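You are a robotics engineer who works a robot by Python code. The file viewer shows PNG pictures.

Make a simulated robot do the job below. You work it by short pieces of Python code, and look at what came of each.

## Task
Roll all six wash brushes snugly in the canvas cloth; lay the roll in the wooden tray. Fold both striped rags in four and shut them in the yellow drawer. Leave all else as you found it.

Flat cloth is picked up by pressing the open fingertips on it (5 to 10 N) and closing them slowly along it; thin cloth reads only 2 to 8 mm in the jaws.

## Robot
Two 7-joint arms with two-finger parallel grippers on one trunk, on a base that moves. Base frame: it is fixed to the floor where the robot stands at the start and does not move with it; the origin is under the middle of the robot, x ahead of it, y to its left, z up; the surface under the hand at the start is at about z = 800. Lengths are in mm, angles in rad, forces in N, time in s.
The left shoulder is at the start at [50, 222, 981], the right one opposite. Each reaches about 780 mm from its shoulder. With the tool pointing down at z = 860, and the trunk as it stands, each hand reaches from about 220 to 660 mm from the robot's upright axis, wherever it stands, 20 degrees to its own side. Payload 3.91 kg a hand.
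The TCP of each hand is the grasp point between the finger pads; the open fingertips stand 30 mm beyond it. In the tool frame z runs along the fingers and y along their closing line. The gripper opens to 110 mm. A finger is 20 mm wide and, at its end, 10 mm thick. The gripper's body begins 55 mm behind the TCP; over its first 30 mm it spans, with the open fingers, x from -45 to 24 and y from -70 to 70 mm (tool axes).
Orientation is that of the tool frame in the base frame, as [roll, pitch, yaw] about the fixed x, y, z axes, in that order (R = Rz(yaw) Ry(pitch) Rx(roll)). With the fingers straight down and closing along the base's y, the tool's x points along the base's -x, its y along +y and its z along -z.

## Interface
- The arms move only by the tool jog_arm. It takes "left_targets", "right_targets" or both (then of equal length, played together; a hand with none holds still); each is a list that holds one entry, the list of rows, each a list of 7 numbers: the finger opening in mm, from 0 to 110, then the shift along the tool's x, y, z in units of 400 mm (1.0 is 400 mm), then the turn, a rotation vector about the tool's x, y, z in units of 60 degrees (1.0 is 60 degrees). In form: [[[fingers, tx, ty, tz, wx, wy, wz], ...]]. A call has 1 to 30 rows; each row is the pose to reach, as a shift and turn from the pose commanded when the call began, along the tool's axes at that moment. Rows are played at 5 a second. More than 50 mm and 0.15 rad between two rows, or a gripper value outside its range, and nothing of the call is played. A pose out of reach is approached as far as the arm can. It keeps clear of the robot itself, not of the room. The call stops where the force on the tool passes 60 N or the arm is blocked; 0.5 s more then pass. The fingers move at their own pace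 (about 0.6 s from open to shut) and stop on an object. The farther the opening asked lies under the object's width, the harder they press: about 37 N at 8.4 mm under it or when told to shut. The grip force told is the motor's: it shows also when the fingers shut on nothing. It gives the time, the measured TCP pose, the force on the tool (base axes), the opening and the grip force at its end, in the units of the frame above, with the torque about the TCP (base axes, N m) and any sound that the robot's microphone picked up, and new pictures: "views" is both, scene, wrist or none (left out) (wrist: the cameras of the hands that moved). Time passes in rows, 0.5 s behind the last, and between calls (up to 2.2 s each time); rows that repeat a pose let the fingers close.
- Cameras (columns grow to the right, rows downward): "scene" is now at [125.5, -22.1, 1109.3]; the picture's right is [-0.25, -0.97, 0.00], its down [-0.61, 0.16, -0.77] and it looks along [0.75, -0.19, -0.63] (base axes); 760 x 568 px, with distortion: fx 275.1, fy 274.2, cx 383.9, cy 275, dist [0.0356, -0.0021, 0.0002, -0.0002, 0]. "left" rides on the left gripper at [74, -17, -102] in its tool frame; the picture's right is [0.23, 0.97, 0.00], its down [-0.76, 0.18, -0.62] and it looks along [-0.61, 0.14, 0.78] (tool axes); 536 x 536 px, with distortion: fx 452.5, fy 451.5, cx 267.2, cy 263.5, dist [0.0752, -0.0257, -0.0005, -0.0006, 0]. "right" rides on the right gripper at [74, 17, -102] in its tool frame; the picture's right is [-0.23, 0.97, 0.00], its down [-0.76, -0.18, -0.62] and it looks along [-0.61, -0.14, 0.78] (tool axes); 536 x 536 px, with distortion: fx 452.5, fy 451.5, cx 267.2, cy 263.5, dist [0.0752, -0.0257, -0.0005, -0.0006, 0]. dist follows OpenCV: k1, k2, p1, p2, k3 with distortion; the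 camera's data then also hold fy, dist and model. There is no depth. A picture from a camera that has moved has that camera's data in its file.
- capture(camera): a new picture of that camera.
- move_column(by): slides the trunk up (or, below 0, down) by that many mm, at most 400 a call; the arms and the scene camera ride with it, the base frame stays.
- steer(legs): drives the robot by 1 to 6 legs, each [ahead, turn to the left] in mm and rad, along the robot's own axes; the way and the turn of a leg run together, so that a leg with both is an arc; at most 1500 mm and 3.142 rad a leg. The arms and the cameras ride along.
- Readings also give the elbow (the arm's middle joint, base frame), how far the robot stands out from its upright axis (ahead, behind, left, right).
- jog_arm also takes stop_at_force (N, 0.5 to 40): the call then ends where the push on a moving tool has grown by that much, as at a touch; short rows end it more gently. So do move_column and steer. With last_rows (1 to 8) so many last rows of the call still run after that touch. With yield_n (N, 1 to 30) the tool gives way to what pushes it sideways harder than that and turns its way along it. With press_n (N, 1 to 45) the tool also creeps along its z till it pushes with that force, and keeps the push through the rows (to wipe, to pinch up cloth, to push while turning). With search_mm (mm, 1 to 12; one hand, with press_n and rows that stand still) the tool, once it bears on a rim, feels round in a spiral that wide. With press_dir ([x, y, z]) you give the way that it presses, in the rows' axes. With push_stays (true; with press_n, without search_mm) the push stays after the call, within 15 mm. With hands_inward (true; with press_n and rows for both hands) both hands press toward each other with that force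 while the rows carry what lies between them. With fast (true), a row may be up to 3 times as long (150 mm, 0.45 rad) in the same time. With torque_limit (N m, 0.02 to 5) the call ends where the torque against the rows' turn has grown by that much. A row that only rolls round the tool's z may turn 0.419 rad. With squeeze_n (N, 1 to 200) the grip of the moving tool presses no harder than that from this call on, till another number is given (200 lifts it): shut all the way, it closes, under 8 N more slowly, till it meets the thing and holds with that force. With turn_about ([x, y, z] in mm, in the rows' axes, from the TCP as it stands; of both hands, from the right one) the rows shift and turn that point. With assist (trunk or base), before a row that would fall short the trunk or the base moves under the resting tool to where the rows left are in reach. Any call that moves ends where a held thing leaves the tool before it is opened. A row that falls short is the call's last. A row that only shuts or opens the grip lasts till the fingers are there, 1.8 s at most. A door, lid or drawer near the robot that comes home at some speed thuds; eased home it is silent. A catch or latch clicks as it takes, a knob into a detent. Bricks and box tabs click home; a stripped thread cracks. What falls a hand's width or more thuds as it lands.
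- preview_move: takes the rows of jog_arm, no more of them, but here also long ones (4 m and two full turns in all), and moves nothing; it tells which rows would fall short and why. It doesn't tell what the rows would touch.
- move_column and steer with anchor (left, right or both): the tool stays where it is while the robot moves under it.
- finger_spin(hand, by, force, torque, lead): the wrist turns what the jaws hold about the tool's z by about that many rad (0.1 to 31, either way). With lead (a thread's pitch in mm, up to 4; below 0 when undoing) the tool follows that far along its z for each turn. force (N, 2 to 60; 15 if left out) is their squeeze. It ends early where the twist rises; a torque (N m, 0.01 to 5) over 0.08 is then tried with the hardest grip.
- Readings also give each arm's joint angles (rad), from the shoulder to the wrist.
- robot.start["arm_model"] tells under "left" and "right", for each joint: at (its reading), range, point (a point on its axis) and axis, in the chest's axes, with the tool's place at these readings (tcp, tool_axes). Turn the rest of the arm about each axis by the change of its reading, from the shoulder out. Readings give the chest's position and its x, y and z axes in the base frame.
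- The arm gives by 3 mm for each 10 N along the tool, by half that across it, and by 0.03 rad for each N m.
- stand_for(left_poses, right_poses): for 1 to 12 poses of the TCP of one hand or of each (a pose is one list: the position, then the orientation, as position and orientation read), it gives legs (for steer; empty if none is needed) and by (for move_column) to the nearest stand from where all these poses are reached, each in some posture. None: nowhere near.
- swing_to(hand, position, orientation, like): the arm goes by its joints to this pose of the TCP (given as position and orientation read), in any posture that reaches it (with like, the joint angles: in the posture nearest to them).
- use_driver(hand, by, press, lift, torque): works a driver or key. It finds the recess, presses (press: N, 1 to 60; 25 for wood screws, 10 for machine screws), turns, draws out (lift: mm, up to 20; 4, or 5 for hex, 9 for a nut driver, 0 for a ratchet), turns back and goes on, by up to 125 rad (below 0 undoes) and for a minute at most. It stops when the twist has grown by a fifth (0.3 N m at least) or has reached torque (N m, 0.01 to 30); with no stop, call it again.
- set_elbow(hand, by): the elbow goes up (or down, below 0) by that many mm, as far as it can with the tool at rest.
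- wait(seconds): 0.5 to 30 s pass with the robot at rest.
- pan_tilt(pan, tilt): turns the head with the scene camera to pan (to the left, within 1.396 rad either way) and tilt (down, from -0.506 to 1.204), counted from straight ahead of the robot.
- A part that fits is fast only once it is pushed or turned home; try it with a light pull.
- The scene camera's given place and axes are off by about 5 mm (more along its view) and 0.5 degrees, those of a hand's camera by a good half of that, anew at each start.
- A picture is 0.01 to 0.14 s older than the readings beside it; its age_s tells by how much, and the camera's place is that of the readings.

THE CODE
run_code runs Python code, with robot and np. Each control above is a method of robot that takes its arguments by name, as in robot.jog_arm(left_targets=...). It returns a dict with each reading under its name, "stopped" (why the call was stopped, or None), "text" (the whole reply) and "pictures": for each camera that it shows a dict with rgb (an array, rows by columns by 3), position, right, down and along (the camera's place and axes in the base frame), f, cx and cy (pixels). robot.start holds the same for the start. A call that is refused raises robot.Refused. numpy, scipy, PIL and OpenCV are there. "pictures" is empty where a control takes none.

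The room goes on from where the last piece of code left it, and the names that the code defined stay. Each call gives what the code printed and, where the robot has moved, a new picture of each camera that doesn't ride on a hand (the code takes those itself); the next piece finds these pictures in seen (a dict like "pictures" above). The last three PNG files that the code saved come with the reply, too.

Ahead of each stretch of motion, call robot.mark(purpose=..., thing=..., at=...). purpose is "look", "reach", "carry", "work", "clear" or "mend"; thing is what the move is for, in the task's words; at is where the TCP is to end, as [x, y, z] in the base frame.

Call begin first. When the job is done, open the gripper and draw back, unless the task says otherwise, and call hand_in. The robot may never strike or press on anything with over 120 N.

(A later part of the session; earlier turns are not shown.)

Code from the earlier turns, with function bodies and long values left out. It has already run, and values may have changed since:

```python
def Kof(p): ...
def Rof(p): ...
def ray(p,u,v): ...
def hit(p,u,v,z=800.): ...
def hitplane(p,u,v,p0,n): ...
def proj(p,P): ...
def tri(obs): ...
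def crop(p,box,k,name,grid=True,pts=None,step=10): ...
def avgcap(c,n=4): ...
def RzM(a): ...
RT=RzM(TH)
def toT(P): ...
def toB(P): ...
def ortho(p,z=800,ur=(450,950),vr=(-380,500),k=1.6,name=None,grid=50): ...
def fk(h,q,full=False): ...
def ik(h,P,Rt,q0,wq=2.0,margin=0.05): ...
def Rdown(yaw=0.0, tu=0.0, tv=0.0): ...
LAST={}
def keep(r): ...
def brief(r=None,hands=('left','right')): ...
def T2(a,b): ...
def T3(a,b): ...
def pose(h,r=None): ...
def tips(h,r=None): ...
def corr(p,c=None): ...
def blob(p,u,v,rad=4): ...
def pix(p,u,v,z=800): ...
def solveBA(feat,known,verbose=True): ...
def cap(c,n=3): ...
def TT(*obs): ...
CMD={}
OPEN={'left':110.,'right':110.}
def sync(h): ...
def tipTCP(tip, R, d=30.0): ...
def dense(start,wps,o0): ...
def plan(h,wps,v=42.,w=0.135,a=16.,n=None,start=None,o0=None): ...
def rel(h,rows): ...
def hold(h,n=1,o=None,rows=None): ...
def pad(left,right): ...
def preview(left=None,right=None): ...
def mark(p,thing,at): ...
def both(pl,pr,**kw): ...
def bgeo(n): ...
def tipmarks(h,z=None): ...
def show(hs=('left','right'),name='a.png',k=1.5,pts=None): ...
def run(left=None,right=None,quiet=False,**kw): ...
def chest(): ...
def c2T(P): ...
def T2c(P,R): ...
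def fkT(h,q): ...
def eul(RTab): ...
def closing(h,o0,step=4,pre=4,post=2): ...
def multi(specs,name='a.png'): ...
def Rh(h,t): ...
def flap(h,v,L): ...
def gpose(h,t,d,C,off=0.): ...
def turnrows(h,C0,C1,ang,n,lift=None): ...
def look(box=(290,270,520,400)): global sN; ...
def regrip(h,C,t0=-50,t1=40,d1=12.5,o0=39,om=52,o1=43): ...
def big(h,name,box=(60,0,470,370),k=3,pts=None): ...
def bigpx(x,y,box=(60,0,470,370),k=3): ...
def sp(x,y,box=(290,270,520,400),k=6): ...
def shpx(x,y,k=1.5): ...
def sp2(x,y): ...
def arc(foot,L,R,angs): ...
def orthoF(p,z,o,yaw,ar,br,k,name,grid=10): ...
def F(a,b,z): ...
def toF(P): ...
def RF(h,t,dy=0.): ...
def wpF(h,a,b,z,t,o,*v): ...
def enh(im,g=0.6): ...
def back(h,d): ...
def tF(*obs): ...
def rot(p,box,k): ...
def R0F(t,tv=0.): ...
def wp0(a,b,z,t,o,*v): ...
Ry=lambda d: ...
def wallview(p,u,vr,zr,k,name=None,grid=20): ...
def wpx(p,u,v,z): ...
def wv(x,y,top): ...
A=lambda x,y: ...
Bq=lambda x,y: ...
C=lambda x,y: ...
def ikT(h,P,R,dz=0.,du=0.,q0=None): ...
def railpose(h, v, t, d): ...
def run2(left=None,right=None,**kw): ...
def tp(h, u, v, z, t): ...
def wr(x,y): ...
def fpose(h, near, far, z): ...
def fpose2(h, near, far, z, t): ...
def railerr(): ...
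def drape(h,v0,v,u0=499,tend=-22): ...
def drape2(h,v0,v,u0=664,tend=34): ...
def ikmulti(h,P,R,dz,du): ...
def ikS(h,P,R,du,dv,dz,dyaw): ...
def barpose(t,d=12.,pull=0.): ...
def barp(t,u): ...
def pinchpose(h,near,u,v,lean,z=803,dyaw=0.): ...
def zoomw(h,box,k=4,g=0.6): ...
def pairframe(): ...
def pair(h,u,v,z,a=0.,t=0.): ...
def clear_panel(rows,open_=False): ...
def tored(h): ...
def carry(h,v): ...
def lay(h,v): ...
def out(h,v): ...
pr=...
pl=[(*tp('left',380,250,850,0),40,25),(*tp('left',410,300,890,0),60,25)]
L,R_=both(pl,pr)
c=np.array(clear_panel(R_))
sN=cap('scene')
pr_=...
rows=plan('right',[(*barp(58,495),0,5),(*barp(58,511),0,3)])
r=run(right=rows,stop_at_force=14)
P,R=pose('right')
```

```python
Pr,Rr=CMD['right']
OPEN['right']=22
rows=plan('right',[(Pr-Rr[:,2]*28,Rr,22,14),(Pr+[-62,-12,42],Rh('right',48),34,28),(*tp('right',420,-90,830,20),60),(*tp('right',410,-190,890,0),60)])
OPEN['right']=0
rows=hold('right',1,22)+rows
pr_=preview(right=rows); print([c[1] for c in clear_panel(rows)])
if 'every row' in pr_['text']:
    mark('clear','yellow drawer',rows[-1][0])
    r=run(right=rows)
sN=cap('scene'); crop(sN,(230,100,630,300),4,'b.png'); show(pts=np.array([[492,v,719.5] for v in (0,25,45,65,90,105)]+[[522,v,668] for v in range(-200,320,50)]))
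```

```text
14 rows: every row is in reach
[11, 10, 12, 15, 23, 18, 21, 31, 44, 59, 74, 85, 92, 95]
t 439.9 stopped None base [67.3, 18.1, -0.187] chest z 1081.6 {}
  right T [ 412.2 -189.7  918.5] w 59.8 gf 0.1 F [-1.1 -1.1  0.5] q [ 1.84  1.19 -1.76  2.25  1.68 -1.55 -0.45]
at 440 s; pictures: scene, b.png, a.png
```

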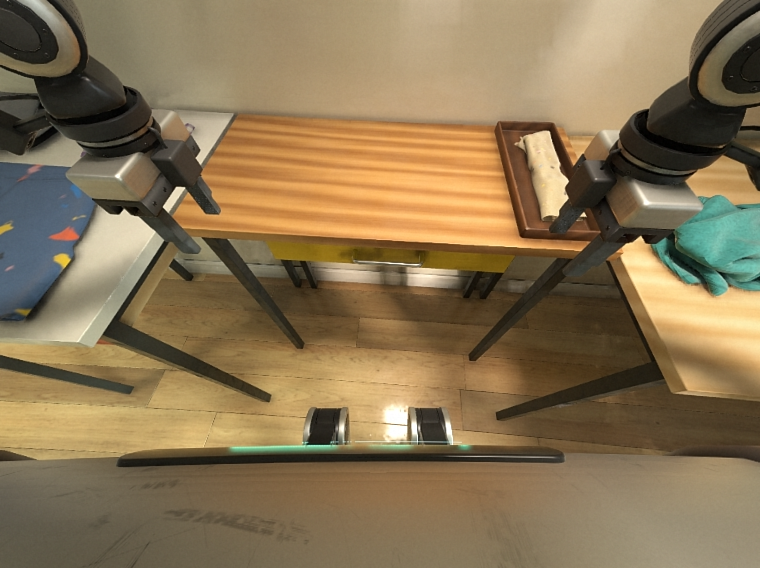

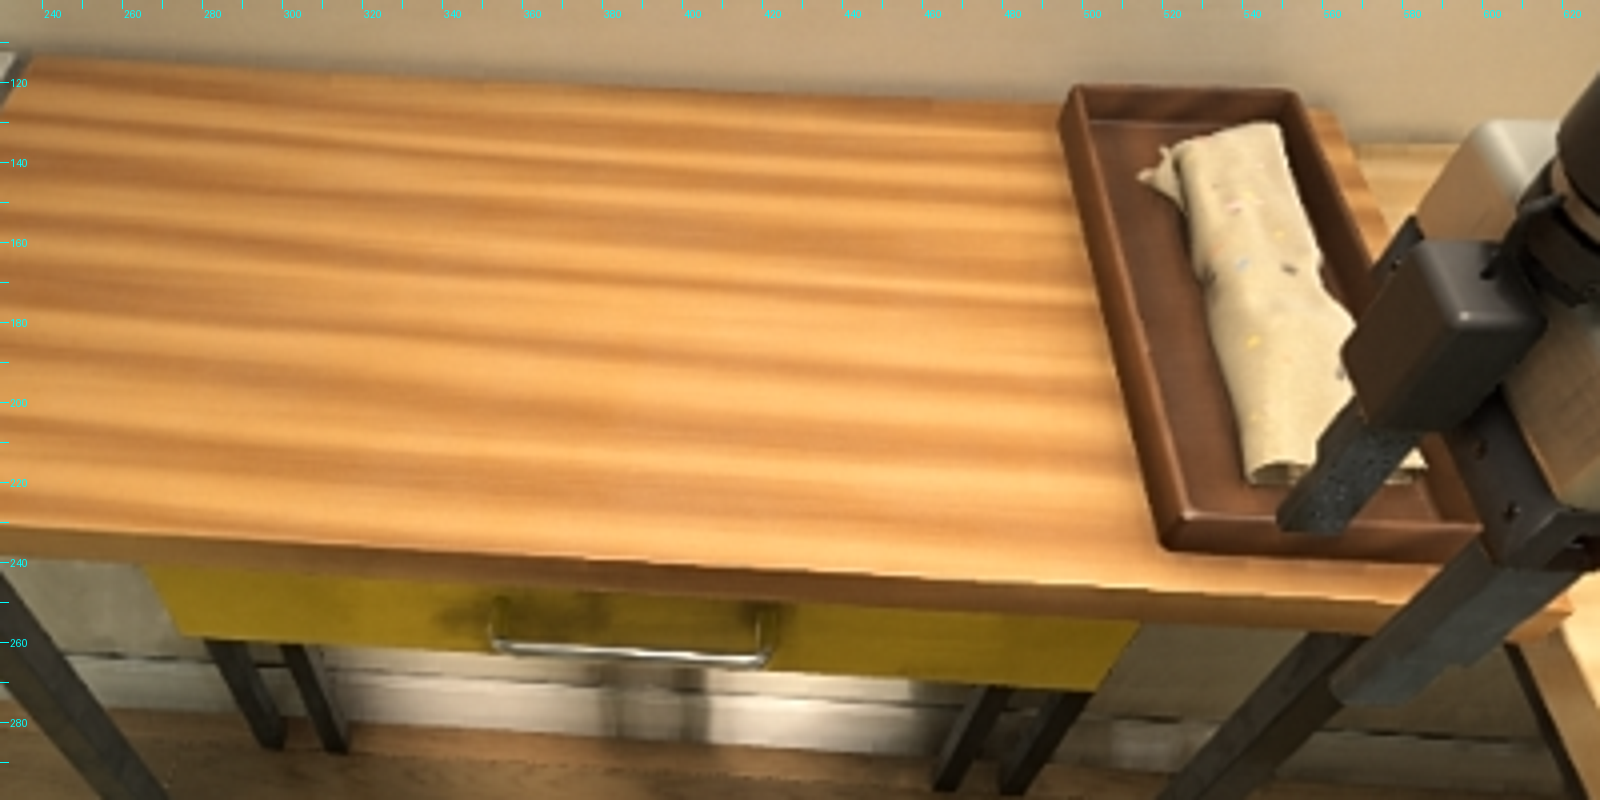

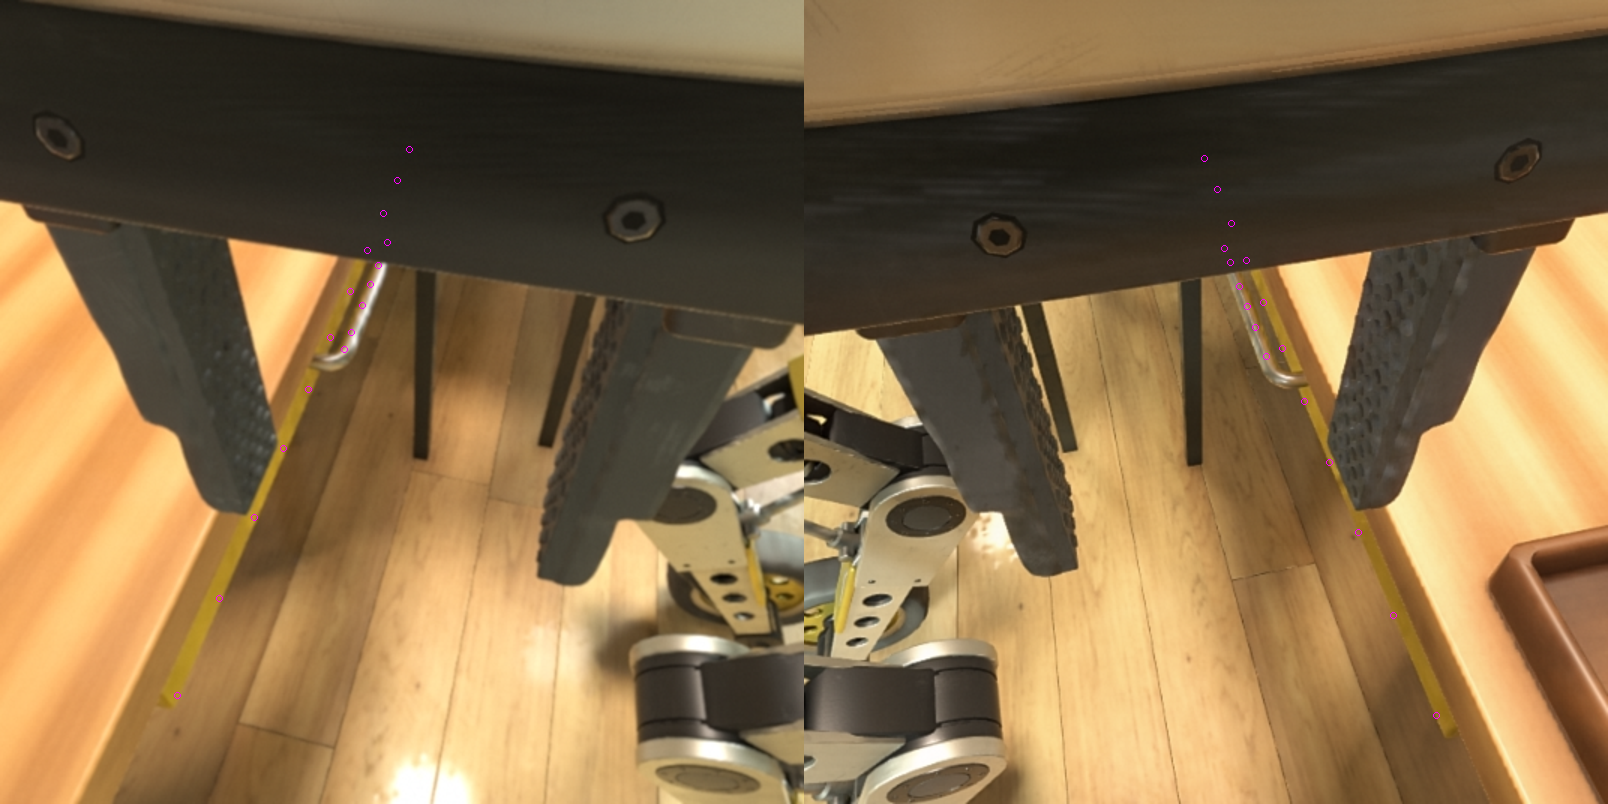

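Request:
hand_in()

```text
Handed in.
```

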